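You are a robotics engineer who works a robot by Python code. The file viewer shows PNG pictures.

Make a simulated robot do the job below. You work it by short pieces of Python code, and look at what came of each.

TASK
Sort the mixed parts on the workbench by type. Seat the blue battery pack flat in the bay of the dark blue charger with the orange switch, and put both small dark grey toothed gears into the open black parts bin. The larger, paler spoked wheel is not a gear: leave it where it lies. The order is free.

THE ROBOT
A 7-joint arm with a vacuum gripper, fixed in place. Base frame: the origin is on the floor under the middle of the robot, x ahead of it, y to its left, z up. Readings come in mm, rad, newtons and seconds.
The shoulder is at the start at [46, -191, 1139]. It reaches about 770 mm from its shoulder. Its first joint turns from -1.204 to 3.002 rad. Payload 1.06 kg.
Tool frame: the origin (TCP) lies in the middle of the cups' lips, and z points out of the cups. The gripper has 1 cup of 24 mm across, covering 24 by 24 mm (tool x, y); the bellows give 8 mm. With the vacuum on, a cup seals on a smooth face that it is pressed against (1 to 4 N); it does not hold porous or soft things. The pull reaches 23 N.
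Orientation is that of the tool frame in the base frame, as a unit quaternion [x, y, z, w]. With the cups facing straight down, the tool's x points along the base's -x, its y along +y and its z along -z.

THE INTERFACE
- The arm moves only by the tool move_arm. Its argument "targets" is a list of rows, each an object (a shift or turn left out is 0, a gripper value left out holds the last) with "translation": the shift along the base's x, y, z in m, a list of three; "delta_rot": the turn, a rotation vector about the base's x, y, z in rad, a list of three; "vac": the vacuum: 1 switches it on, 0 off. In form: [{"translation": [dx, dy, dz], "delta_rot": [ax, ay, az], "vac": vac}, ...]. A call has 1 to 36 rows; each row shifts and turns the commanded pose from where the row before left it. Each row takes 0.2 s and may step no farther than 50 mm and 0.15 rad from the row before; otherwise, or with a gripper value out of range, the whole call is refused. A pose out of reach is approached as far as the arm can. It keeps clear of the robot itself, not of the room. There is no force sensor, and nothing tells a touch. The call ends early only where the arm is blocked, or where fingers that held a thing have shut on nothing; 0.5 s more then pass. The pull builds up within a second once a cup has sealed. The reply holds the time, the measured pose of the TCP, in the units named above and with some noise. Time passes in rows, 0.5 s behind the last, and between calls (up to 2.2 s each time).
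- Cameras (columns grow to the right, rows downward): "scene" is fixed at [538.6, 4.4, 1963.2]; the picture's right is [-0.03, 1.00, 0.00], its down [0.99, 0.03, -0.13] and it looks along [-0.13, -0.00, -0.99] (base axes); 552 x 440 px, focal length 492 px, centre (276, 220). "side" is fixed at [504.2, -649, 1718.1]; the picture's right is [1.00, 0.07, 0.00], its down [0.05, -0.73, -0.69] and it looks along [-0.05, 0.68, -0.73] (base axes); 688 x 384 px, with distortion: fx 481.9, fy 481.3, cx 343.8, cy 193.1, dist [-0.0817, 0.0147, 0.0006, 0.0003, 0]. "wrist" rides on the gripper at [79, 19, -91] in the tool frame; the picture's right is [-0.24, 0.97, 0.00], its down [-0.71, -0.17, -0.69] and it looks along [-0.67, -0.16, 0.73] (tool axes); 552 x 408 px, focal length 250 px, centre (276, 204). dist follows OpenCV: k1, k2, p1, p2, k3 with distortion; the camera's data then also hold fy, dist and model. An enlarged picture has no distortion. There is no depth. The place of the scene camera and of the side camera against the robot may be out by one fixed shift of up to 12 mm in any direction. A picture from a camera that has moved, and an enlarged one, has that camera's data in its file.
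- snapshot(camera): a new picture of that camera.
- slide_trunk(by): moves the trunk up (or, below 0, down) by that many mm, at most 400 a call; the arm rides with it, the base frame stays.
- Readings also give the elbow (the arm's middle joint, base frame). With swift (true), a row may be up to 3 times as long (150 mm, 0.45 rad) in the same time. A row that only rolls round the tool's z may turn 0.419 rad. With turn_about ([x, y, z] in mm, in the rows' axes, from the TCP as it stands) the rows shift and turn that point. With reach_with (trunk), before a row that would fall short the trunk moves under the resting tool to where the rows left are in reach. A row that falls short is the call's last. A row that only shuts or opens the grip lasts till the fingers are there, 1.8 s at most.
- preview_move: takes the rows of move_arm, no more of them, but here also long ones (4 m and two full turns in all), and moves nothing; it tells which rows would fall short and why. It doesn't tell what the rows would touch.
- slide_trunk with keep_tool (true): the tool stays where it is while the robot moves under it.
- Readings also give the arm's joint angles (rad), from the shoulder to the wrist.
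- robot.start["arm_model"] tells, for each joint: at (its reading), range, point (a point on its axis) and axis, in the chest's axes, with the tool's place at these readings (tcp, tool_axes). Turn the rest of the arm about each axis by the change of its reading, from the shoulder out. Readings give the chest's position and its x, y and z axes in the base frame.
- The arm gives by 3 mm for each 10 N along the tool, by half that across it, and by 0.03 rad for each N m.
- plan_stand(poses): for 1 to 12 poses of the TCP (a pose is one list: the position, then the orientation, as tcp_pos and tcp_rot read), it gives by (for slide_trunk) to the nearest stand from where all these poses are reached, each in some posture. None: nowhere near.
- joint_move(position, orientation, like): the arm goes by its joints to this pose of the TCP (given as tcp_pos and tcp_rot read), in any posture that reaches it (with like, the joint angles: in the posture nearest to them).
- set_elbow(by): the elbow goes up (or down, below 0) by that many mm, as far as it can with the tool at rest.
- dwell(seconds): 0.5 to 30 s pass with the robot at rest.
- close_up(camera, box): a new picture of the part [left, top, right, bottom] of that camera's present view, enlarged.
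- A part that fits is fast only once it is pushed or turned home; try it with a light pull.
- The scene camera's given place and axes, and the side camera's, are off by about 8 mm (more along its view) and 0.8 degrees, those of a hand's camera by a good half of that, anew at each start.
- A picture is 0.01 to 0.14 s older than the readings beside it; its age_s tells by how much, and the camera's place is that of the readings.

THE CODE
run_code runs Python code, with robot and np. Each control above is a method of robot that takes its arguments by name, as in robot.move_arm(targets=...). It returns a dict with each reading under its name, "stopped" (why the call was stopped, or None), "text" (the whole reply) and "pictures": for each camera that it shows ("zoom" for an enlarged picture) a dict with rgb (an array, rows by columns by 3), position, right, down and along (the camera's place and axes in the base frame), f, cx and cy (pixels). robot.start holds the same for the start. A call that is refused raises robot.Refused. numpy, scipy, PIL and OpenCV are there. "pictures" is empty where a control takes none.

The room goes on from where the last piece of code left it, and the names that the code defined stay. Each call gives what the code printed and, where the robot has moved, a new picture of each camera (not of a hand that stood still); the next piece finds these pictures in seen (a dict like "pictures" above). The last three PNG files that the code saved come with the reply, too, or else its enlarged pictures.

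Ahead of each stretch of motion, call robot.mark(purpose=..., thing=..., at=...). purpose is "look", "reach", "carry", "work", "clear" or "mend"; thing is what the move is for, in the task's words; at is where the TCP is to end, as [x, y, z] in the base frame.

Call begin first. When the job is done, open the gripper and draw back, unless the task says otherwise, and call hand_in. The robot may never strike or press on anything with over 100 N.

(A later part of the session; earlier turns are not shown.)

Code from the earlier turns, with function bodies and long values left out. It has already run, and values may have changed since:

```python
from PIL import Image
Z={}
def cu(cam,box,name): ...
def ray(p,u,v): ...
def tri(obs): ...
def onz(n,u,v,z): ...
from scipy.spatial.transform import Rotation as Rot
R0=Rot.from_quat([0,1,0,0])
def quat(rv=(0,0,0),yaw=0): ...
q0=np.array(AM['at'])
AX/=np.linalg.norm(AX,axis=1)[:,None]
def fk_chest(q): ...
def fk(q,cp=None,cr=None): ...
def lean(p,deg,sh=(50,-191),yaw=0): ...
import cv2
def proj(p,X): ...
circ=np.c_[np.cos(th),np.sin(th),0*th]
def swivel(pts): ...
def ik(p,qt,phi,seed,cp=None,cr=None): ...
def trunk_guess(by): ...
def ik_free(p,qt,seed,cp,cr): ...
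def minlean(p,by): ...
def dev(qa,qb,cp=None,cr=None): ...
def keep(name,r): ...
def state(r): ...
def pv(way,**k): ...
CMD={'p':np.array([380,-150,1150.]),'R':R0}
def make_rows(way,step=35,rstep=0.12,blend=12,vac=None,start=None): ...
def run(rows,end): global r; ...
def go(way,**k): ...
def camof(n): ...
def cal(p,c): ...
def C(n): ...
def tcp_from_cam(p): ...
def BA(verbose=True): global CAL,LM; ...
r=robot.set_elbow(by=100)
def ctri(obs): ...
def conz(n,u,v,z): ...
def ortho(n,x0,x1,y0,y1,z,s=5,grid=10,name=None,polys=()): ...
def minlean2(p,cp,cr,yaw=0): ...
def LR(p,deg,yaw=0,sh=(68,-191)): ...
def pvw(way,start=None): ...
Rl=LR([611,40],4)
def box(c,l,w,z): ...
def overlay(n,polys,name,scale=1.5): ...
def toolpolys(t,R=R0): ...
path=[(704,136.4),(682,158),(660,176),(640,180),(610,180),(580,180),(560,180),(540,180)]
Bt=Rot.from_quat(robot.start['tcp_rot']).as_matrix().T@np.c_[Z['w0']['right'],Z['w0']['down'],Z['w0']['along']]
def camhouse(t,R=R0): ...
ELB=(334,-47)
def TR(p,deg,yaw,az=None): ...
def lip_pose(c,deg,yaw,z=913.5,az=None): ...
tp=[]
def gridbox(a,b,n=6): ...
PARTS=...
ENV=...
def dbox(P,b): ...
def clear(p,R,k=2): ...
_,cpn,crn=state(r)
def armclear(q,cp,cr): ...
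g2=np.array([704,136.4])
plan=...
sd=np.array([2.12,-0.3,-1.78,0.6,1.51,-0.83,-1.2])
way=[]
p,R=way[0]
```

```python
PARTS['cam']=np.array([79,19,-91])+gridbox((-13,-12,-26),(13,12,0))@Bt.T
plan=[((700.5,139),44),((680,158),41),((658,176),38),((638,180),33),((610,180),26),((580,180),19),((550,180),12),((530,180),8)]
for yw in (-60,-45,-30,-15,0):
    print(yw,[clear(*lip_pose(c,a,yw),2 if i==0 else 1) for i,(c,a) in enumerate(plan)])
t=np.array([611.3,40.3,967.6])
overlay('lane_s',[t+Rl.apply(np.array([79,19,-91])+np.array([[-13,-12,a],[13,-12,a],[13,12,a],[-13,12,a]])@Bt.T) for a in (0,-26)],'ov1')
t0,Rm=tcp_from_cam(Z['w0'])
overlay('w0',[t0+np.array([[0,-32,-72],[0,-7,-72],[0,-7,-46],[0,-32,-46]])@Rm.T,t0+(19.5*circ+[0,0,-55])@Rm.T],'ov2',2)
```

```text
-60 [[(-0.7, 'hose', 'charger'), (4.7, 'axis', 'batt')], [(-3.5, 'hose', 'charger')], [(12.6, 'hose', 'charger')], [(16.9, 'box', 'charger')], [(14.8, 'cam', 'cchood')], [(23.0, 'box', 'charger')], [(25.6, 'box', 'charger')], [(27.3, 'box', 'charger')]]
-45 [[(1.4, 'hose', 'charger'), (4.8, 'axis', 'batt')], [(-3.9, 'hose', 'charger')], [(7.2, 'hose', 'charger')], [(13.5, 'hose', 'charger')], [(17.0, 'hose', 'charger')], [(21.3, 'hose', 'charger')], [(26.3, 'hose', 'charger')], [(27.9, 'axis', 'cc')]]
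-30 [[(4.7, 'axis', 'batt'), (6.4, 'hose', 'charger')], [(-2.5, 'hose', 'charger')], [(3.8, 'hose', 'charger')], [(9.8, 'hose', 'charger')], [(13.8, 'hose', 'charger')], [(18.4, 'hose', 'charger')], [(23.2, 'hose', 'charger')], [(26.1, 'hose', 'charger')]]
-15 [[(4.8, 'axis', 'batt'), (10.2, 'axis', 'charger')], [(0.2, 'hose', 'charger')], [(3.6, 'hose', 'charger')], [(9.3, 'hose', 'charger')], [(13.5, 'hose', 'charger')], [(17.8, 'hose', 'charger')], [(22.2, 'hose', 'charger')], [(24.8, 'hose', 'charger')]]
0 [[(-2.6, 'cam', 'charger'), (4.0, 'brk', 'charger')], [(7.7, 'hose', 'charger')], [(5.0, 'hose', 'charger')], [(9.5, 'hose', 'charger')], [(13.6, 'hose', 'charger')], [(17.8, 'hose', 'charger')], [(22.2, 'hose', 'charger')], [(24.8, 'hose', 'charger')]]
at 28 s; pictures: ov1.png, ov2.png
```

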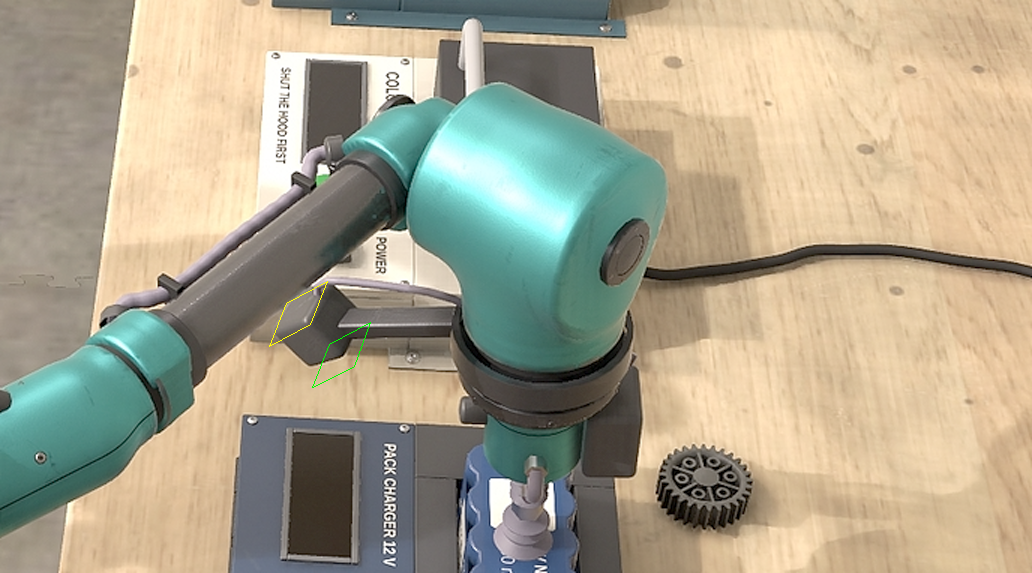

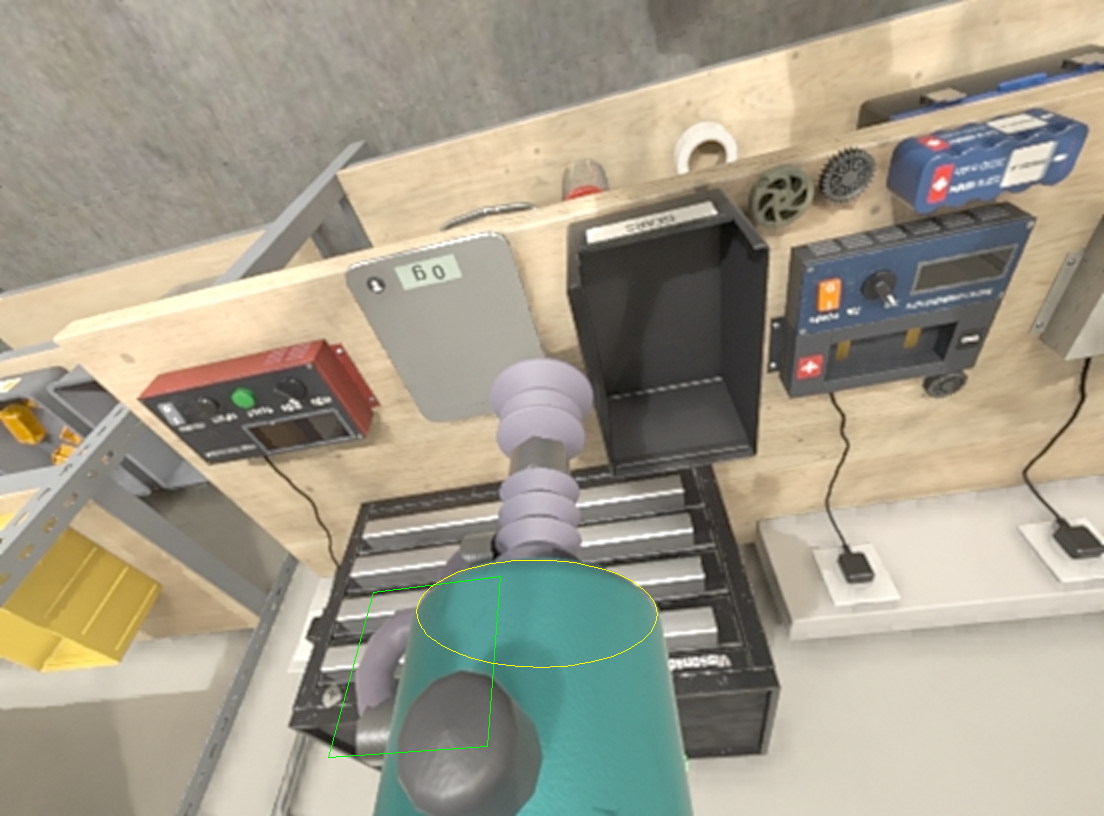

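```python
PARTS['hose']=np.array([[x,y,z] for x in (-3,3) for y,z in ((-30,-72),(-31,-66),(-31,-60),(-28,-54),(-22,-50),(-17,-44),(-12,-40),(-7,-40))],float)
for yw in (-35,-25,-18):
    print(yw,[clear(*lip_pose(c,a,yw),3 if i==0 else 1) for i,(c,a) in enumerate(plan)])
YW=-27
p0,Rc=lip_pose(plan[0][0],plan[0][1],YW)
rowsA,eA=make_rows([[610,40.3,992]],step=18,vac=0)
rowsB,eB=make_rows([(np.array([655,88,996.]),TR(g2,26,-14)[0]),(p0+[-6,-3,42],Rc),(p0+[0,0,9],Rc)],step=28,rstep=0.13,blend=8,vac=0,start=eA)
def trace(rows,st=None,k=1):
    st=st or CMD;p,R=st['p'].copy(),st['R'];sd=np.array(r['joint angles'])
    for w in rows:
        p=p+1000*np.array(w.get('translation',[0,0,0]));R=Rot.from_rotvec(w.get('delta_rot',[0,0,0]))*R
        sd,e=ik_free(p,R.as_quat(),sd,cpn,crn)
        print(p.round(1),round(np.degrees(np.arccos(-R.as_matrix()[2,2])),1),clear(p,R,k),sd[[1,3]].round(2),round(e,1),armclear(sd,cpn,crn))
trace(rowsA+rowsB)
print(robot.preview_move(targets=rowsA+rowsB)['text'])
print(pvw([[610,40.3,992],(np.array([655,88,996.]),TR(g2,26,-14)[0]),(p0+[-6,-3,42],Rc)]+[lip_pose(c,a,YW) for c,a in plan]))
```

```text
-35 [[(4.8, 'axis', 'batt'), (6.5, 'hose', 'charger'), (10.2, 'axis', 'charger')], [(5.2, 'hose', 'charger')], [(10.5, 'hose', 'charger')], [(16.5, 'hose', 'charger')], [(21.6, 'hose', 'charger')], [(26.7, 'hose', 'charger')], [(28.8, 'axis', 'cc')], [(27.9, 'axis', 'cc')]]
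-25 [[(4.8, 'axis', 'batt'), (10.0, 'hose', 'charger'), (10.2, 'axis', 'charger')], [(5.4, 'hose', 'charger')], [(10.6, 'hose', 'charger')], [(16.2, 'hose', 'charger')], [(21.1, 'hose', 'charger')], [(26.0, 'hose', 'charger')], [(28.8, 'axis', 'cc')], [(27.9, 'axis', 'cc')]]
-18 [[(4.6, 'axis', 'batt'), (10.2, 'axis', 'charger'), (13.0, 'hose', 'charger')], [(6.4, 'hose', 'charger')], [(10.6, 'hose', 'charger')], [(16.2, 'hose', 'charger')], [(21.3, 'hose', 'charger')], [(25.9, 'hose', 'charger')], [(28.8, 'axis', 'cc')], [(27.9, 'axis', 'cc')]]
[610.8  40.5 971. ] 4.0 [(11.3, 'axis', 'batt')] [-0.14  0.74] 0.0 [58.0, 77.0, 100.0]
[610.2  40.4 985. ] 4.0 [(25.3, 'axis', 'batt')] [-0.15  0.7 ] 0.0 [64.0, 82.0, 107.0]
[610.   40.3 992. ] 4.0 [(32.3, 'axis', 'batt')] [-0.17  0.67] 0.0 [66.0, 85.0, 112.0]
[616.2  46.8 992.5] 7.0 [(32.3, 'axis', 'batt')] [-0.15  0.71] 0.0 [66.0, 84.0, 111.0]
[628.5  59.9 993.6] 13.1 [(32.2, 'axis', 'batt')] [-0.13  0.76] 0.0 [64.0, 82.0, 107.0]
[640.9  73.  994.7] 19.1 [(32.0, 'axis', 'batt')] [-0.12  0.81] 0.0 [60.0, 79.0, 103.0]
[653.4  86.4 995.1] 25.1 [(32.1, 'axis', 'batt')] [-0.12  0.85] 0.0 [55.0, 75.0, 98.0]
[668.  102.3 987.1] 31.0 [(31.0, 'axis', 'batt')] [-0.14  0.84] 0.0 [44.0, 63.0, 89.0]
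[683.2 119.  976.8] 36.8 [(39.1, 'axis', 'batt')] [-0.17  0.79] 0.0 [31.0, 50.0, 80.0]
[698.1 135.3 965.9] 42.6 [(30.8, 'hose', 'batt')] [-0.23  0.71] 0.0 [15.0, 37.0, 76.0]
[705.8 141.7 944. ] 44.0 [(20.5, 'hose', 'batt')] [-0.3   0.57] 0.0 [20.0, 36.0, 81.0]
[708.2 142.9 930.8] 44.0 [(13.7, 'axis', 'batt')] [-0.38  0.42] 0.0 [40.0, 48.0, 92.0]
every row is in reach
every row is in reach
at 28 s; pictures: scene, wrist, side
```

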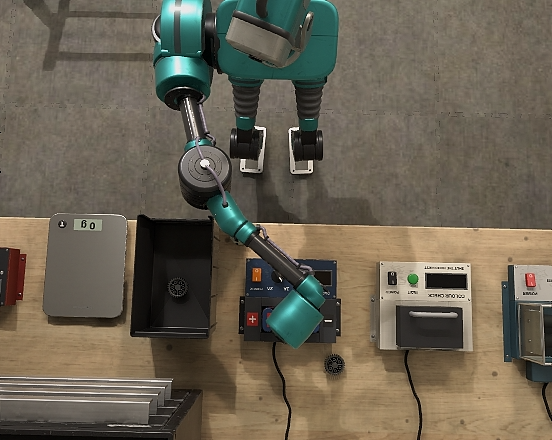

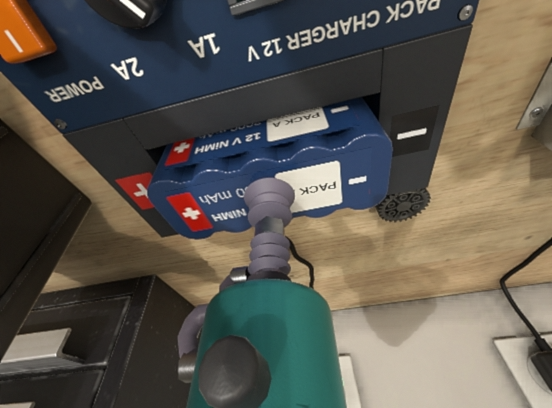

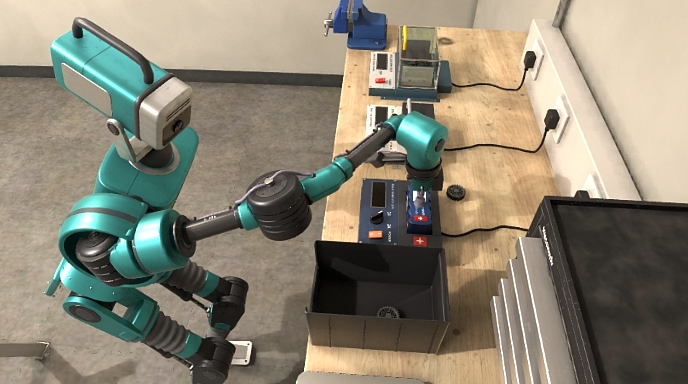

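```python
YW=-24
p0,Rc=lip_pose(plan[0][0],plan[0][1],YW)
rowsB,eB=make_rows([(np.array([658,91,996.]),TR(g2,24,-12)[0]),(p0+[-3,-1,42],TR(plan[0][0],41,YW)[0]),(p0+[0,0,9],Rc)],step=28,rstep=0.13,blend=8,vac=0,start=eA)
trace(rowsB,eA)
ok=robot.preview_move(targets=rowsA+rowsB)['text'];print(ok)
if 'every' in ok:
    robot.mark(purpose='clear',thing='blue battery pack',at=[610,40.3,992])
    run([{'vac':0}]*3+rowsA,eA);keep('w13',r);cu('side',[375,160,475,255],'t13side')
    # battery must have stayed: its red label still at the seated place
    a=Z['t13side']['rgb'][226:242,298:350].astype(int);red=((a[...,0]>170)&(a[...,1]<110)).mean();print('red share',red)
    if r['stopped'] is None and red>0.5:
        robot.mark(purpose='reach',thing='far small dark grey gear',at=[float(v) for v in p0])
        run(rowsB,eB);keep('w14',r)
        cu('wrist',[170,110,370,260],'w14z');cu('side',[385,145,495,235],'t14side');cu('scene',[285,310,377,395],'t14scene')
```

```text
[616.8  47.5 992.6] 6.8 [(32.3, 'axis', 'batt')] [-0.17  0.67] 0.0 [65.0, 84.0, 111.0]
[630.4  61.9 993.7] 12.5 [(32.4, 'axis', 'batt')] [-0.18  0.68] 0.0 [63.0, 81.0, 110.0]
[644.1  76.3 994.8] 18.2 [(32.3, 'axis', 'batt')] [-0.19  0.68] 0.0 [59.0, 78.0, 109.0]
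[657.9  90.9 994.6] 23.9 [(33.3, 'axis', 'batt')] [-0.21  0.67] 0.0 [55.0, 74.0, 107.0]
[672.7 106.8 986. ] 29.3 [(34.3, 'axis', 'batt')] [-0.25  0.61] 0.0 [44.0, 66.0, 102.0]
[687.7 123.  975.8] 34.7 [(42.8, 'axis', 'charger')] [-0.36  0.42] 0.0 [45.0, 66.0, 107.0]
[701.9 138.2 964.7] 40.1 [(36.0, 'hose', 'batt')] [-0.39  0.4 ] 3.5 [45.0, 64.0, 105.0]
[707.1 142.5 943.2] 42.9 [(23.6, 'hose', 'batt')] [-0.39  0.4 ] 1.7 [41.0, 57.0, 98.0]
[708.2 142.9 930.8] 44.0 [(13.8, 'axis', 'batt')] [-0.4   0.38] 0.0 [45.0, 52.0, 95.0]
would fall short: row 10 (row 10: joint 2 at its end (1 is at the shoulder); short by 21.0 mm and 0.105 rad; another posture of the arm reaches the last pose; with reach_with the robot looks for a place from which the rows are in reach)
at 28 s; pictures: scene, wrist, side
```

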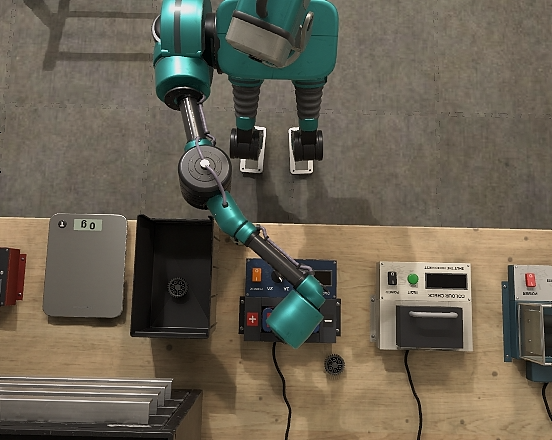

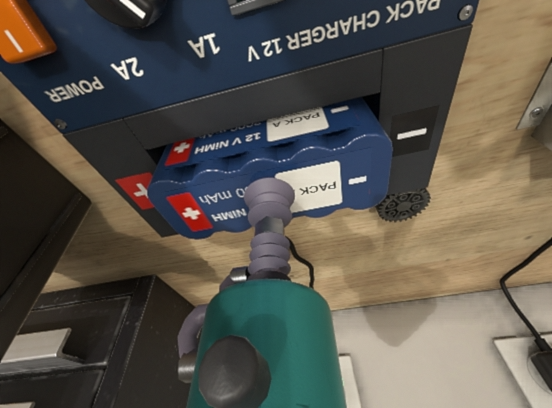

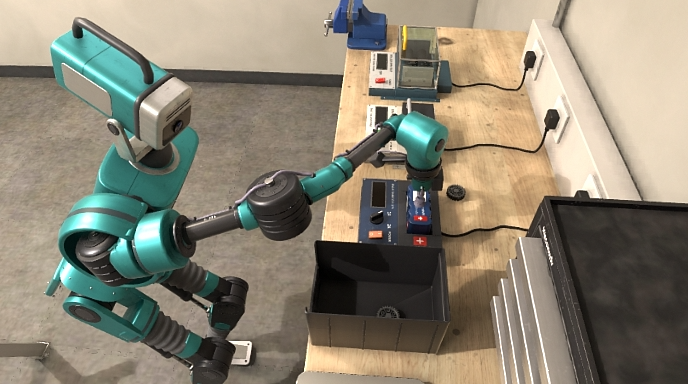

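```python
plan[0]=((700,137.5),44)
p0,Rc=lip_pose(plan[0][0],plan[0][1],YW)
rowsB,eB=make_rows([(np.array([658,91,996.]),TR(g2,24.5,-12)[0]),(p0+[-6,-3,42],TR(plan[0][0],42.5,YW)[0]),(p0+[0,0,9],Rc)],step=28,rstep=0.13,blend=8,vac=0,start=eA)
trace(rowsB,eA)
ok=robot.preview_move(targets=rowsA+rowsB)['text'];print(ok)
if 'every' in ok:
    robot.mark(purpose='clear',thing='blue battery pack',at=[610,40.3,992])
    run([{'vac':0}]*3+rowsA,eA);keep('w13',r);cu('side',[375,160,475,255],'t13side')
    a=Z['t13side']['rgb'][226:242,298:350].astype(int);red=((a[...,0]>150)&(a[...,1]<110)).mean();print('red share',red)
    if r['stopped'] is None and red>0.5:
        robot.mark(purpose='reach',thing='far small dark grey gear',at=[float(v) for v in p0])
        run(rowsB,eB);keep('w14',r)
        cu('wrist',[170,110,370,260],'w14z');cu('side',[385,145,495,235],'t14side');cu('scene',[285,310,377,395],'t14scene')
```

```text
[616.9  47.6 992.6] 6.9 [(32.3, 'axis', 'batt')] [-0.17  0.68] 0.0 [65.0, 84.0, 111.0]
[630.6  62.1 993.7] 12.8 [(32.3, 'axis', 'batt')] [-0.17  0.69] 0.0 [62.0, 81.0, 110.0]
[644.3  76.6 994.9] 18.7 [(32.2, 'axis', 'batt')] [-0.18  0.7 ] 0.0 [60.0, 78.0, 107.0]
[658.1  91.1 994.6] 24.5 [(33.1, 'axis', 'batt')] [-0.19  0.71] 0.0 [55.0, 74.0, 104.0]
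[671.8 105.9 985.9] 30.2 [(33.3, 'axis', 'batt')] [-0.2   0.71] 0.0 [43.0, 62.0, 95.0]
[685.5 120.8 975.8] 35.8 [(41.4, 'axis', 'batt')] [-0.23  0.69] 0.0 [30.0, 51.0, 87.0]
[698.7 135.  964.8] 41.5 [(32.6, 'hose', 'batt')] [-0.27  0.64] 0.0 [19.0, 42.0, 83.0]
[705.4 140.2 943.3] 43.4 [(21.6, 'hose', 'batt')] [-0.31  0.55] 0.0 [24.0, 34.0, 81.0]
[707.7 141.4 930.8] 44.0 [(13.6, 'axis', 'batt')] [-0.33  0.51] 0.0 [30.0, 34.0, 82.0]
every row is in reach
t: 29.9
tcp_pos: [609.7, 40.3, 990.7]
tcp_rot: [0.001, 0.999, 0.012, 0.032]
joint angles: [2.358, -0.171, -1.649, 0.668, 1.799, -1.639, 0.843]
elbow: [350.4, -112.7, 1129.9]
joints allow a turn about the tool's z of: [2.269, -3.84]
trunk travel left (down, up): [-348.0, 144.0]
chest position: [51.1, 0.3, 1063.2]
chest axes: [[0.8679, 0.0, -0.4968], [0.0, 1.0, 0.0], [0.4968, 0.0, 0.8679]] 
stopped None cmd [610.   40.3 992. ]
t13side (382, 688, 3) {'position': array([ 504.2, -649. , 1718.1]), 'right': array([0.9974, 0.0721, 0.    ]), 'down': array([ 0.0525, -0.726 , -0.6857]), 'along': array([-0.0494,  0.6839, -0.7279]), 'f': 1923.4, 'cx': 18.0, 'cy': 133.0, 'age_s': 0.038}
red share 0.8293269230769231
t: 32.2
tcp_pos: [707.4, 140.8, 930.1]
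tcp_rot: [0.194, 0.906, 0.235, 0.293]
joint angles: [2.138, -0.321, -1.82, 0.536, 1.45, -0.777, 1.435]
elbow: [344.0, -69.9, 1059.9]
joints allow a turn about the tool's z of: [1.571, -4.363]
trunk travel left (down, up): [-348.0, 144.0]
chest position: [50.4, -0.1, 1062.3]
chest axes: [[0.8675, 0.0002, -0.4975], [-0.0001, 1.0, 0.0003], [0.4975, -0.0002, 0.8675]] 
stopped None cmd [707.7 141.4 930.8]
w14z (408, 552, 3) {'position': array([596.5, 166.7, 969.3]), 'right': array([0.3855, 0.6758, 0.6283]), 'down': array([ 0.0707, -0.7006,  0.7101]), 'along': array([ 0.92  , -0.2293, -0.3178]), 'f': 679.8, 'cx': 292.3, 'cy': 255.7, 'age_s': 0.034}
t14side (382, 688, 3) {'position': array([ 504.2, -649. , 1718.1]), 'right': array([0.9974, 0.0721, 0.    ]), 'down': array([ 0.0525, -0.726 , -0.6857]), 'along': array([-0.0494,  0.6839, -0.7279]), 'f': 2026.5, 'cx': -63.5, 'cy': 204.5, 'age_s': 0.033}
t14scene (440, 552, 3) {'position': array([ 538.6,    4.4, 1963.2]), 'right': array([-0.0325,  0.9995,  0.    ]), 'down': array([ 0.9907,  0.0322, -0.1319]), 'along': array([-0.1319, -0.0043, -0.9913]), 'f': 2545.0, 'cx': -8.7, 'cy': -465.9, 'age_s': 0.039}
at 32 s; pictures: scene, wrist, side, w14z.png, t14side.png, t14scene.png
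```

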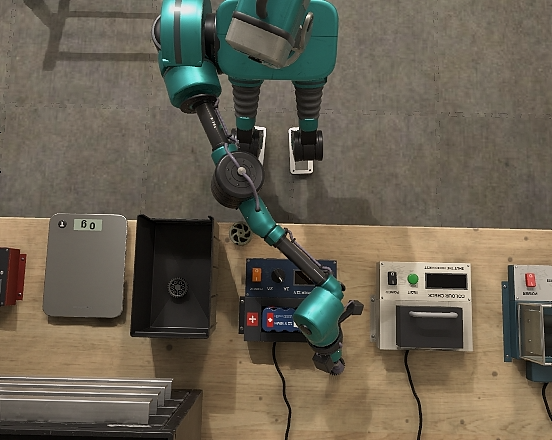

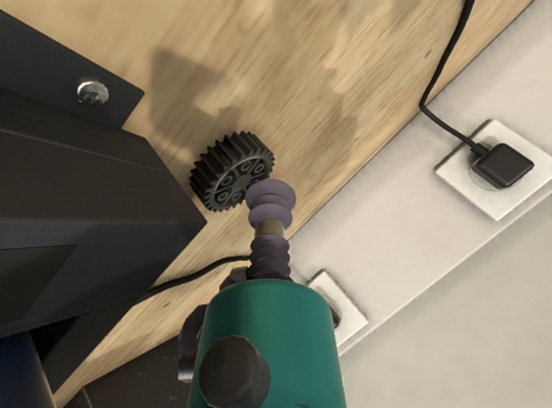

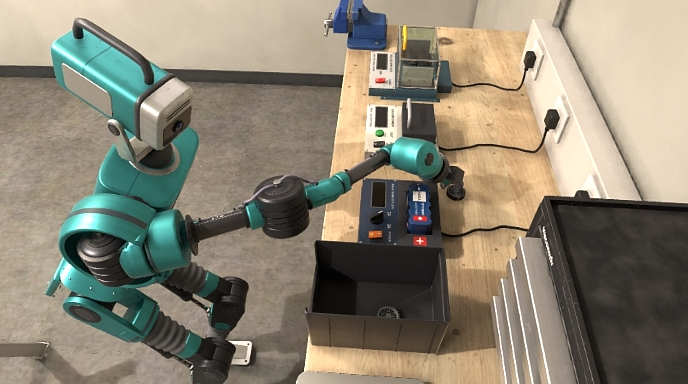

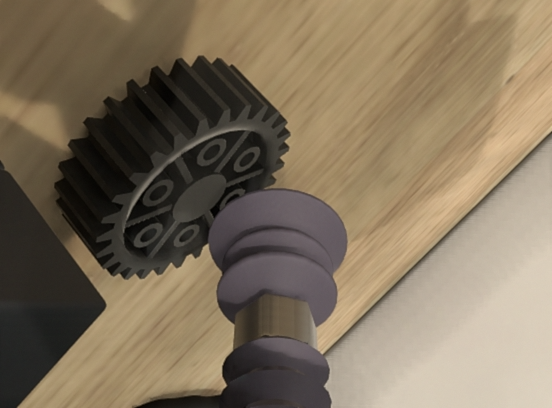

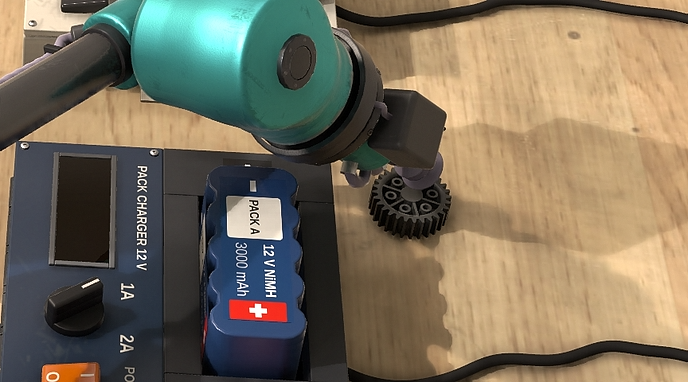

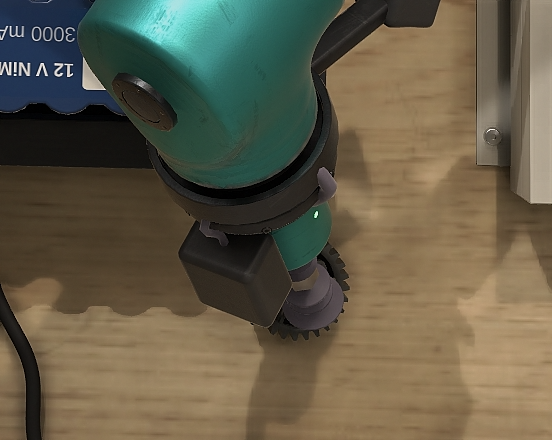

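```python
print(ctri([('w14z',200,198),('g2',276,221.5),('b2',463,80)]))
ZL=912.2
robot.mark(purpose='reach',thing='far small dark grey gear',at=[float(v) for v in lip_pose(*plan[0],YW,z=ZL)[0]])
rows1,e1=make_rows([lip_pose(*plan[0],YW,z=ZL)],step=6,vac=1)
run(rows1,e1);keep('w15',r);cu('wrist',[170,110,370,260],'w15z')
if r['stopped'] is None:
    w=lip_pose(*plan[1],-20,z=ZL)
    robot.mark(purpose='work',thing='far small dark grey gear',at=[float(v) for v in w[0]])
    go([w],step=7,vac=1);keep('w16',r)
    cu('wrist',[170,110,370,260],'w16z');cu('scene',[285,310,377,395],'t16scene')
```

```text
(array([704. , 136.2, 912.6]), [0.7, 0.3, 0.6])
t: 33.1
tcp_pos: [707.8, 140.8, 920.2]
tcp_rot: [0.194, 0.906, 0.235, 0.293]
joint angles: [2.117, -0.33, -1.822, 0.52, 1.44, -0.763, 1.429]
elbow: [343.8, -67.1, 1051.5]
joints allow a turn about the tool's z of: [1.571, -4.363]
trunk travel left (down, up): [-348.0, 144.0]
chest position: [50.2, 0.1, 1062.4]
chest axes: [[0.8676, 0.0, -0.4973], [0.0, 1.0, 0.0001], [0.4973, -0.0001, 0.8676]] 
stopped None cmd [707.7 141.4 920.5]
w15z (408, 552, 3) {'position': array([595.4, 165.4, 959.8]), 'right': array([0.3842, 0.6755, 0.6294]), 'down': array([ 0.07  , -0.701 ,  0.7097]), 'along': array([ 0.9205, -0.2287, -0.3166]), 'f': 679.8, 'cx': 292.3, 'cy': 255.7, 'age_s': 0.032}
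t: 34.8
tcp_pos: [687.1, 162.1, 920.1]
tcp_rot: [0.166, 0.921, 0.229, 0.267]
joint angles: [2.126, -0.363, -1.784, 0.522, 1.478, -0.824, 1.36]
elbow: [340.1, -57.1, 1058.0]
joints allow a turn about the tool's z of: [1.745, -4.363]
trunk travel left (down, up): [-348.0, 144.0]
chest position: [50.3, 0.2, 1062.3]
chest axes: [[0.8676, 0.0, -0.4973], [0.0, 1.0, 0.0], [0.4973, 0.0, 0.8676]] 
stopped None cmd [687.8 162.6 920.1]
w16z (408, 552, 3) {'position': array([576.7, 181.5, 964.2]), 'right': array([0.3671, 0.7156, 0.5942]), 'down': array([ 0.149 , -0.6759,  0.7218]), 'along': array([ 0.9181, -0.1764, -0.3548]), 'f': 679.8, 'cx': 292.3, 'cy': 255.7, 'age_s': 0.044}
t16scene (440, 552, 3) {'position': array([ 538.6,    4.4, 1963.2]), 'right': array([-0.0325,  0.9995,  0.    ]), 'down': array([ 0.9907,  0.0322, -0.1319]), 'along': array([-0.1319, -0.0043, -0.9913]), 'f': 2545.0, 'cx': -8.7, 'cy': -465.9, 'age_s': 0.05}
at 35 s; pictures: scene, wrist, side, w15z.png, w16z.png, t16scene.png
```

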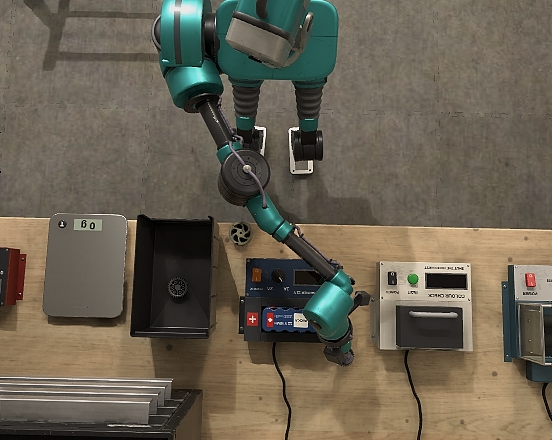

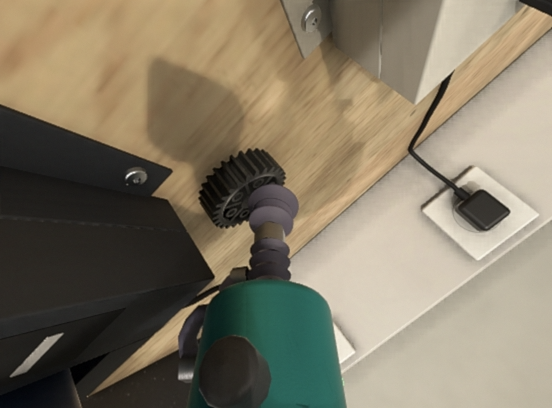

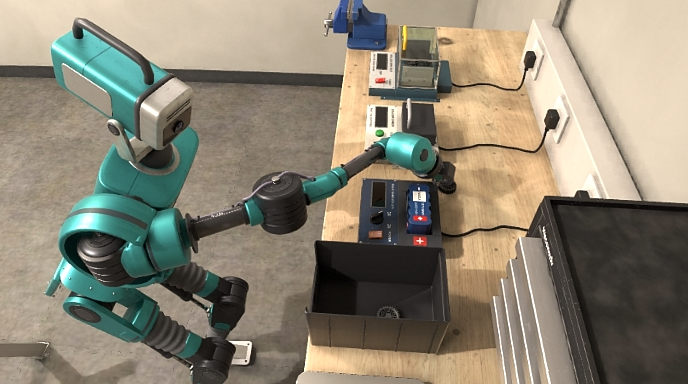

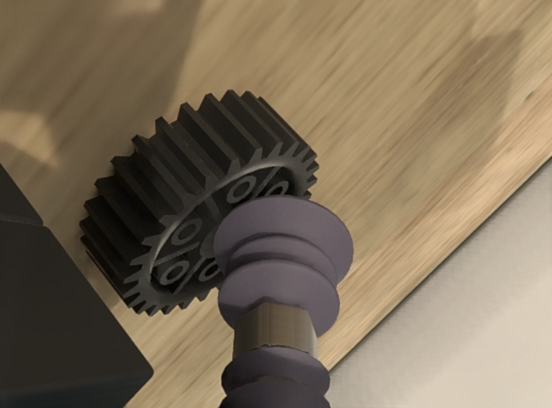

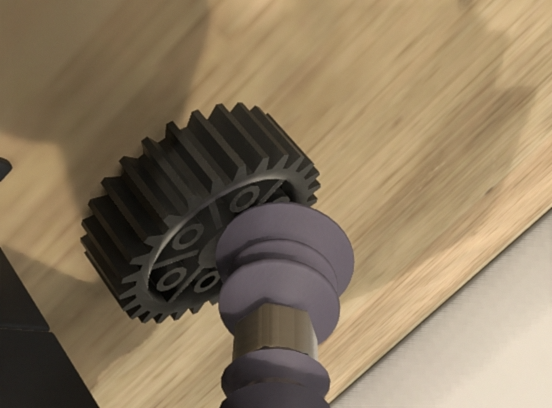

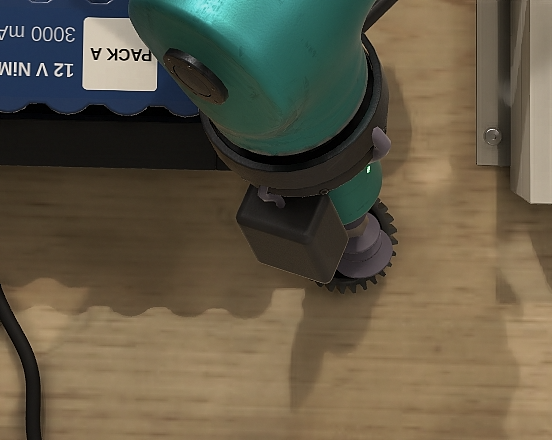

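```python
gc=conz('t16scene',346,242,912.5);print(gc.round(1))
overlay('t16scene',[gc+21.5*circ],'ov1');overlay('w16z',[gc+21.5*circ,gc+16*circ],'ov2')
_,cpn,crn=state(r)
rest=[((657,176.5),37.5,-17),((636,181),33,-14),((608,181),26.5,-11),((578,181),19.5,-7),((550,181),13,-3),((528,181),8.5,0)]
way=[lip_pose(c,a,yw,z=ZL) for c,a,yw in rest]
rows,e=make_rows(way,step=11,rstep=0.08,blend=4,vac=0)
trace(rows);print(robot.preview_move(targets=rows)['text'])
for a in (3,4,5,6,7,8):
    print(a,pvw(way+[(np.array([531,179,915]),TR((531,179),a,0)[0])]))
```

```text
[686.2 156.1 912.5]
[683.7 166.  920. ] 40.4 [(5.5, 'hose', 'charger')] [-0.36  0.53] 0.0 [36.0, 45.0, 95.0]
[675.6 172.9 919.8] 39.1 [(7.7, 'hose', 'charger')] [-0.37  0.55] 0.0 [37.0, 47.0, 98.0]
[667.3 179.6 919.6] 37.9 [(9.0, 'hose', 'charger')] [-0.37  0.57] 0.0 [38.0, 50.0, 101.0]
[657.7 183.7 919.2] 36.0 [(11.9, 'hose', 'charger')] [-0.36  0.6 ] 0.0 [37.0, 50.0, 103.0]
[647.4 186.1 918.9] 33.7 [(14.7, 'hose', 'charger')] [-0.36  0.64] 0.0 [34.0, 51.0, 104.0]
[636.8 187.3 918.4] 31.3 [(16.8, 'hose', 'charger')] [-0.35  0.68] 0.0 [33.0, 52.0, 105.0]
[626.2 187.6 918. ] 28.8 [(18.6, 'hose', 'charger')] [-0.34  0.72] 0.0 [32.0, 53.0, 106.0]
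[615.5 187.9 917.5] 26.3 [(20.3, 'hose', 'charger')] [-0.33  0.75] 0.0 [32.0, 55.0, 108.0]
[604.9 188.2 917. ] 23.9 [(22.0, 'hose', 'charger')] [-0.33  0.77] 0.0 [34.0, 57.0, 111.0]
[594.3 188.5 916.6] 21.4 [(23.7, 'hose', 'charger')] [-0.33  0.78] 0.0 [36.0, 60.0, 114.0]
[583.6 188.8 916.1] 18.9 [(25.4, 'hose', 'charger')] [-0.34  0.8 ] 0.0 [39.0, 63.0, 117.0]
[573.  189.1 915.6] 16.4 [(27.1, 'hose', 'charger')] [-0.34  0.81] 0.0 [41.0, 66.0, 121.0]
[562.3 189.4 915.1] 14.0 [(28.2, 'axis', 'cc')] [-0.35  0.82] 0.0 [44.0, 69.0, 124.0]
[551.7 189.6 914.6] 11.7 [(27.7, 'axis', 'cc')] [-0.35  0.84] 0.0 [46.0, 72.0, 127.0]
[541.  189.9 914.2] 9.6 [(27.2, 'axis', 'cc')] [-0.35  0.86] 0.0 [48.0, 74.0, 130.0]
[535.7 190.  914. ] 8.5 [(26.9, 'axis', 'cc')] [-0.36  0.86] 0.0 [48.0, 75.0, 131.0]
every row is in reach
3 every row is in reach
4 every row is in reach
5 every row is in reach
6 every row is in reach
7 every row is in reach
8 every row is in reach
at 35 s; pictures: scene, wrist, side, ov1.png, ov2.png
```

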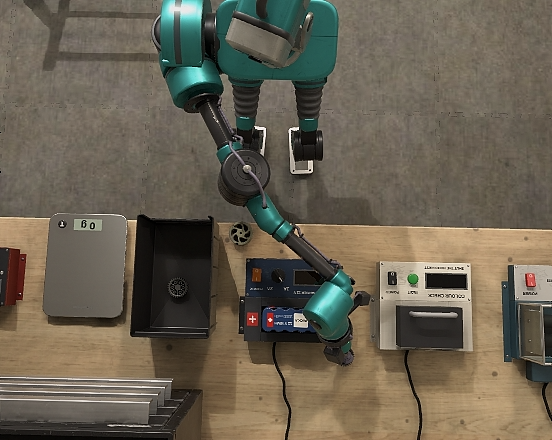

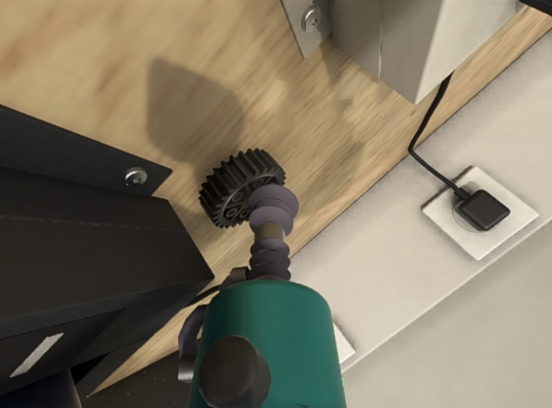

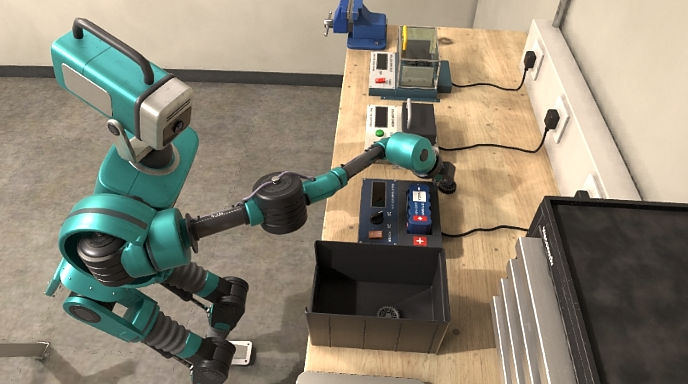

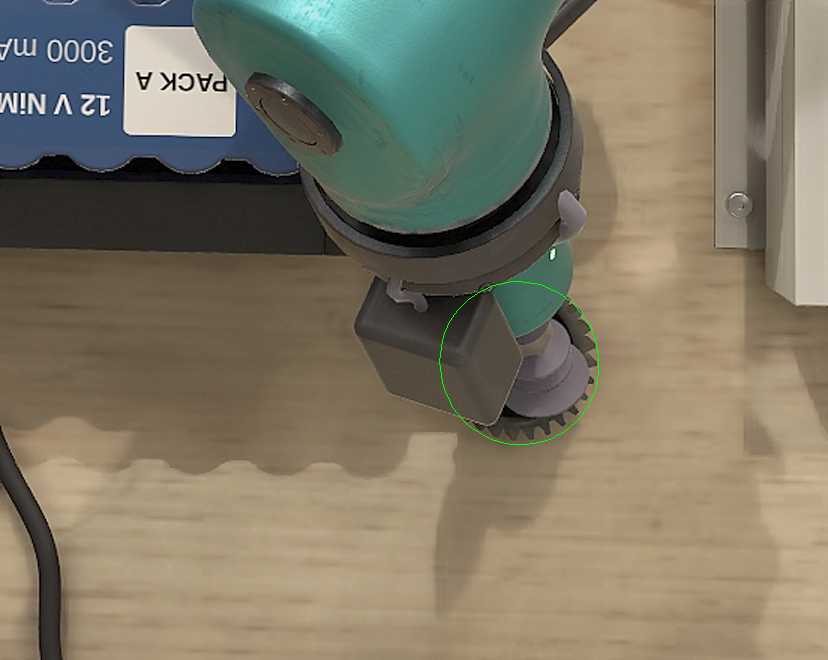

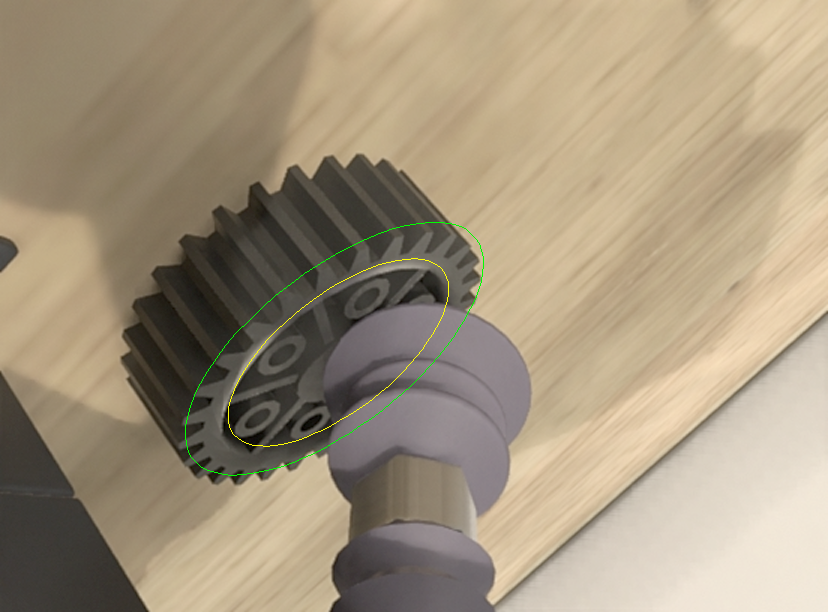

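```python
rest=[((657,177.5),37.5,-17),((636,182),33,-14),((608,182),26.5,-11),((578,182),19.5,-7),((550,182),13,-3),((530,182),9,0)]
way=[lip_pose(c,a,yw,z=ZL-0.5) for c,a,yw in rest]
robot.mark(purpose='work',thing='far small dark grey gear',at=[float(v) for v in way[-1][0]])
go(way,step=11,rstep=0.08,blend=4,vac=0);keep('w17',r)
cu('wrist',[170,110,370,260],'w17z');cu('side',[340,120,440,200],'t17side')
```

```text
t: 38.3
tcp_pos: [536.1, 191.3, 912.6]
tcp_rot: [-0.002, 0.997, 0.06, 0.052]
joint angles: [2.238, -0.358, -1.714, 0.864, 1.754, -1.368, 1.21]
elbow: [335.6, -60.7, 1097.5]
joints allow a turn about the tool's z of: [1.745, -4.189]
trunk travel left (down, up): [-348.0, 144.0]
chest position: [49.0, 0.8, 1070.6]
chest axes: [[0.8725, 0.0, -0.4887], [0.0, 1.0, 0.0], [0.4887, 0.0, 0.8725]] 
stopped None cmd [537.7 191.  913.6]
w17z (408, 552, 3) {'position': array([447.9, 199.2, 997.1]), 'right': array([0.2249, 0.9645, 0.1384]), 'down': array([ 0.6343, -0.2527,  0.7306]), 'along': array([ 0.7397, -0.0766, -0.6686]), 'f': 679.8, 'cx': 292.3, 'cy': 255.7, 'age_s': 0.052}
t17side (382, 688, 3) {'position': array([ 504.2, -649. , 1718.1]), 'right': array([0.9974, 0.0721, 0.    ]), 'down': array([ 0.0525, -0.726 , -0.6857]), 'along': array([-0.0494,  0.6839, -0.7279]), 'f': 2286.8, 'cx': 123.6, 'cy': 349.2, 'age_s': 0.051}
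at 38 s; pictures: scene, wrist, side, w17z.png, t17side.png
```

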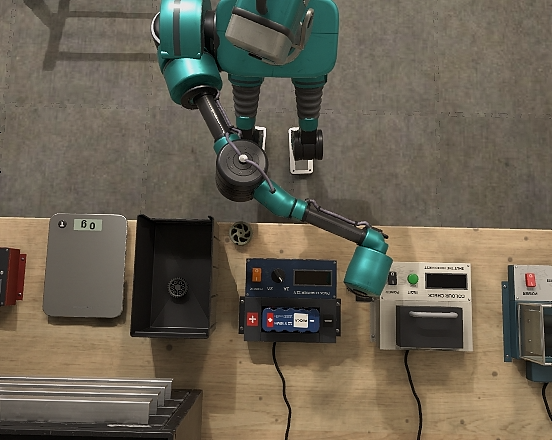

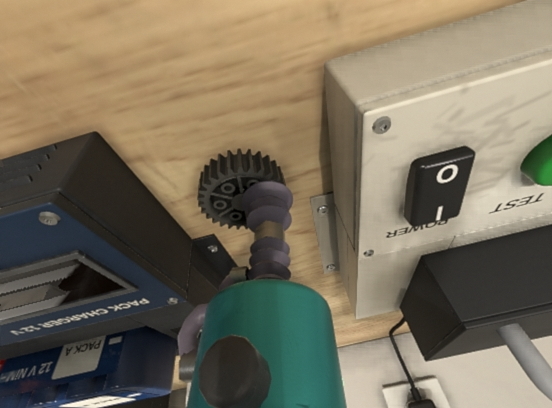

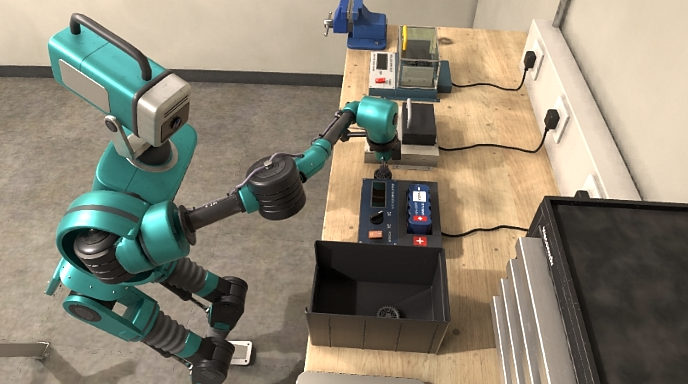

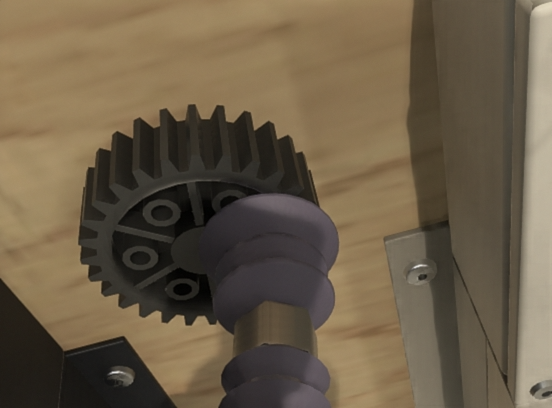

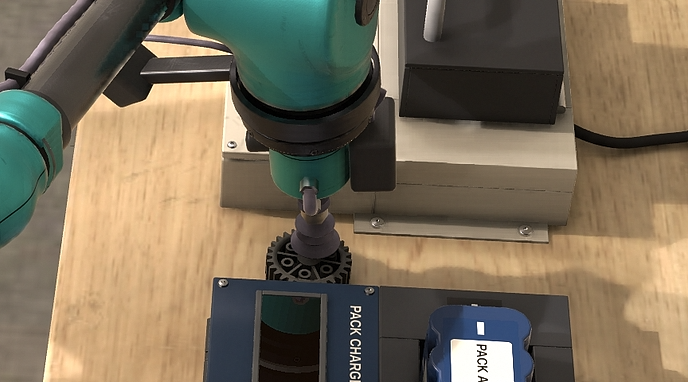

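```python
gc=conz('w17z',199,249,912.8);gs=conz('t17side',308.5,257,912.8);print(gc.round(1),gs.round(1))
gp=np.array([(gc[0]+gs[0])/2,gc[1]])
Rg=TR(gp,4.5,0)[0]
rows1,e1=make_rows([CMD['p']+[-0.5,-0.5,6],(np.r_[gp+[0.8,0],920.],Rg)],step=9,blend=2,vac=0)
rows2,e2=make_rows([np.r_[gp+[0.8,0],911.8]],step=6,vac=1,start=e1)
trace(rows1+rows2)
robot.mark(purpose='reach',thing='far small dark grey gear',at=[float(v) for v in e2['p']])
if np.linalg.norm(gc-gs)<5 and run(rows1+rows2+[{'vac':1}]*2,e2) and r['stopped'] is None:
    cu('wrist',[170,110,370,260],'w18z')
    robot.mark(purpose='carry',thing='far small dark grey gear',at=[500,-190,918])
    go([[gp[0]-1,gp[1]-1,950],[gp[0]-4,gp[1]-12,985]],step=25,blend=6,vac=1);keep('w19',r);cu('wrist',[170,110,370,260],'w19z')
```

```text
[533.3 177.  912.8] [532.5 178.4 912.8]
[537.4 190.7 916.8] 9.0 [(26.4, 'axis', 'cc')] [-0.35  0.86] 0.0 [46.0, 72.0, 130.0]
[536.2 186.7 919.7] 7.7 [(30.2, 'axis', 'cc')] [-0.36  0.85] 0.0 [49.0, 75.0, 132.0]
[534.5 180.3 919.9] 5.6 [(33.7, 'axis', 'charger')] [-0.36  0.82] 0.0 [52.0, 78.0, 134.0]
[533.7 177.  920. ] 4.5 [(30.7, 'axis', 'charger')] [-0.37  0.81] 0.0 [52.0, 78.0, 134.0]
[533.7 177.  918. ] 4.5 [(30.7, 'axis', 'charger')] [-0.37  0.81] 0.0 [51.0, 77.0, 133.0]
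[533.7 177.  913.8] 4.5 [(28.3, 'hose', 'charger')] [-0.37  0.82] 0.0 [50.0, 75.0, 132.0]
[533.7 177.  911.8] 4.5 [(27.0, 'hose', 'charger')] [-0.36  0.82] 0.0 [49.0, 74.0, 131.0]
t: 40.3
tcp_pos: [533.0, 177.3, 914.2]
tcp_rot: [-0.001, 0.999, 0.03, 0.025]
joint angles: [2.234, -0.37, -1.7, 0.812, 1.777, -1.461, 1.169]
elbow: [332.2, -57.1, 1098.9]
joints allow a turn about the tool's z of: [1.745, -4.189]
trunk travel left (down, up): [-356.0, 137.0]
chest position: [48.8, 1.0, 1070.6]
chest axes: [[0.8726, -0.0001, -0.4884], [0.0, 1.0, -0.0002], [0.4884, 0.0001, 0.8726]] 
stopped None cmd [533.7 177.  911.8]
w18z (408, 552, 3) {'position': array([ 450.5,  190.6, 1001.1]), 'right': array([0.2336, 0.9699, 0.0688]), 'down': array([ 0.673 , -0.2122,  0.7086]), 'along': array([ 0.7018, -0.1192, -0.7023]), 'f': 679.8, 'cx': 292.3, 'cy': 255.7, 'age_s': 0.031}
t: 41.7
tcp_pos: [528.1, 163.9, 984.4]
tcp_rot: [-0.002, 0.999, 0.03, 0.025]
joint angles: [2.353, -0.316, -1.595, 0.862, 1.813, -1.581, 1.183]
elbow: [335.5, -68.4, 1134.0]
joints allow a turn about the tool's z of: [1.92, -4.189]
trunk travel left (down, up): [-348.0, 144.0]
chest position: [49.1, 0.7, 1070.6]
chest axes: [[0.8724, 0.0001, -0.4888], [0.0, 1.0, 0.0001], [0.4888, -0.0001, 0.8724]] 
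stopped None cmd [528.9 165.  985. ]
w19z (408, 552, 3) {'position': array([ 445.3,  177. , 1070.7]), 'right': array([0.2334, 0.97  , 0.0676]), 'down': array([ 0.6727, -0.2113,  0.7091]), 'along': array([ 0.7022, -0.12  , -0.7018]), 'f': 679.8, 'cx': 292.3, 'cy': 255.7, 'age_s': 0.028}
at 42 s; pictures: scene, wrist, side, w18z.png, w19z.png
```

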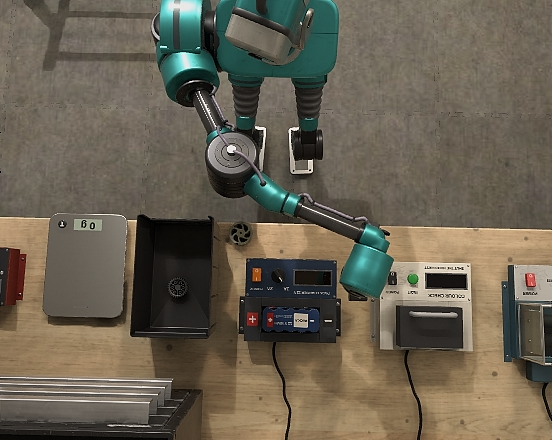

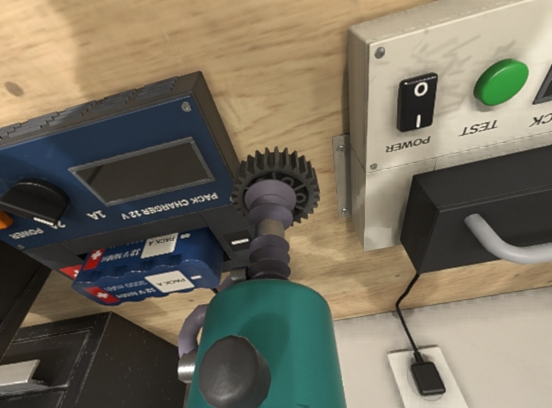

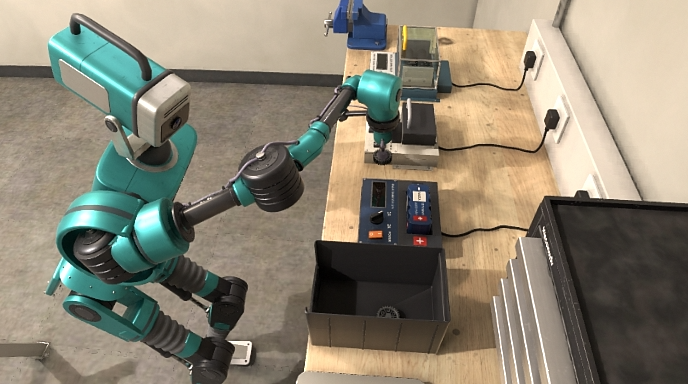

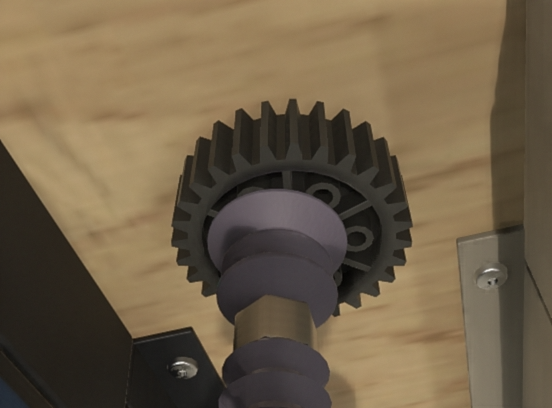

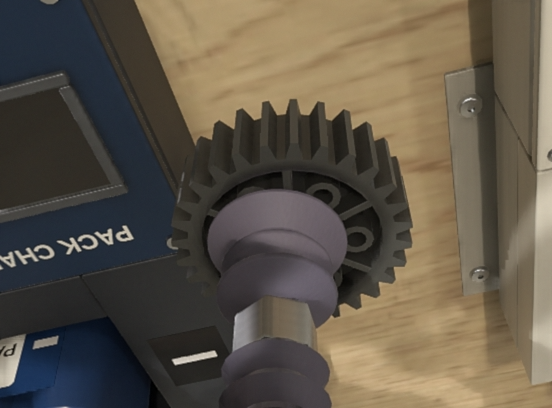

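```python
print('gear1',conz('w7z',265,165.5,916).round(1))
def conx(n,u,v,x):
    o,d=ray(C(n),u,v);return o+d*(x-o[0])/d[0]
print('front wall',ctri([('b3',310,75),('bin',177,108)]),conx('w1z',92,203,412).round(0),conx('w1z',74,127,412).round(0),conx('w1z',50,170,412).round(0))
_,cpn,crn=state(r)
ENV0=dict(ENV)
ENV.update({'wallL':((410,-124,900),(642,-117,1025)),'wallR':((410,-264,900),(642,-257,1025)),'wallB':((626,-264,900),(642,-117,1025)),'wallF':((408,-264,900),(416,-117,975))})
def clear(p,R,k=2):
    o=sorted((round(float(dbox(p+R.apply(P),b).min()),1),a,n) for a,P in PARTS.items() for n,b in ENV.items() if n!='bin');return o[:k]
PARTS['gear']=np.vstack([22*circ+[0,2,z] for z in (0,15)])
rows1,e1=make_rows([[520,60,1045],[512,-60,1066],[508,-172,1066],[508,-174,945]],step=42,blend=18,vac=1)
rows2,e2=make_rows([[508,-174,917.5]],step=14,vac=1,start=e1)
trace(rows1+rows2,k=2);print(robot.preview_move(targets=rows1+rows2)['text'])
overlay('w1',[np.array([[411,-120,z],[411,-263,z]]) for z in (900,950,975,1000,1024)],'ov1',2)
```

```text
gear1 [ 552.2 -198.9  916. ]
front wall (array([ 412.9, -127. ,  959.9]), [0.9, 0.9]) [ 412. -122. 1019.] [ 412. -123.  907.] [ 412. -142.  968.]
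[527.4 147.9 994.8] 4.5 [(39.3, 'gear', 'charger'), (58.1, 'gear', 'batt')] [-0.24  0.97] 0.0 [84.0, 105.0, 146.0]
[ 524.5  113.5 1014.5] 4.5 [(53.8, 'gear', 'batt'), (58.9, 'gear', 'charger')] [-0.1   1.15] 0.0 [96.0, 116.0, 142.0]
[ 521.6   79.  1033.8] 4.5 [(68.1, 'gear', 'batt'), (69.1, 'gear', 'knob')] [0.02 1.27] 0.0 [107.0, 129.0, 148.0]
[ 518.9   42.4 1047.5] 4.5 [(73.0, 'gear', 'knob'), (80.8, 'gear', 'batt')] [0.14 1.38] 0.0 [114.0, 138.0, 156.0]
[ 516.2    3.6 1054.9] 4.5 [(80.5, 'gear', 'knob'), (88.3, 'gear', 'batt')] [0.26 1.48] 0.0 [121.0, 143.0, 161.0]
[ 513.7  -35.4 1061.6] 4.5 [(65.7, 'gear', 'wallL'), (83.6, 'axis', 'wallL')] [0.37 1.56] 0.0 [127.0, 148.0, 166.0]
[ 511.5  -74.7 1065.6] 4.5 [(33.7, 'gear', 'wallL'), (57.6, 'axis', 'wallL')] [0.48 1.62] 0.0 [131.0, 154.0, 168.0]
[ 510.1 -114.4 1066. ] 4.5 [(24.5, 'gear', 'wallL'), (48.2, 'axis', 'wallL')] [0.58 1.66] 0.0 [135.0, 157.0, 168.0]
[ 508.7 -152.6 1064.5] 4.5 [(26.0, 'gear', 'wallL'), (51.6, 'axis', 'wallL')] [0.67 1.7 ] 0.0 [144.0, 158.0, 168.0]
[ 508.  -171.4 1043.3] 4.5 [(23.0, 'gear', 'wallL'), (46.4, 'axis', 'wallL')] [0.74 1.75] 0.0 [144.0, 145.0, 155.0]
[ 508.  -173.  1004.5] 4.5 [(24.2, 'gear', 'wallL'), (39.5, 'axis', 'wallL')] [0.77 1.82] 0.0 [137.0, 119.0, 127.0]
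[ 508.  -173.7  964.9] 4.5 [(24.8, 'gear', 'wallL'), (28.8, 'cam', 'wallL')] [0.8  1.87] 0.0 [132.0, 93.0, 96.0]
[ 508. -174.  945.] 4.5 [(20.8, 'cam', 'wallL'), (25.2, 'gear', 'wallL')] [0.8  1.89] 0.0 [131.0, 81.0, 80.0]
[ 508.  -174.   938.1] 4.5 [(19.7, 'cam', 'wallL'), (25.2, 'gear', 'wallL')] [0.81 1.9 ] 0.0 [130.0, 77.0, 74.0]
[ 508.  -174.   924.4] 4.5 [(19.3, 'cam', 'wallL'), (22.5, 'axis', 'wallL')] [0.81 1.9 ] 0.0 [130.0, 68.0, 61.0]
[ 508.  -174.   917.5] 4.5 [(19.3, 'cam', 'wallL'), (20.0, 'axis', 'wallL')] [0.81 1.91] 0.0 [130.0, 64.0, 54.0]
every row is in reach
at 42 s; pictures: scene, wrist, side, ov1.png
```

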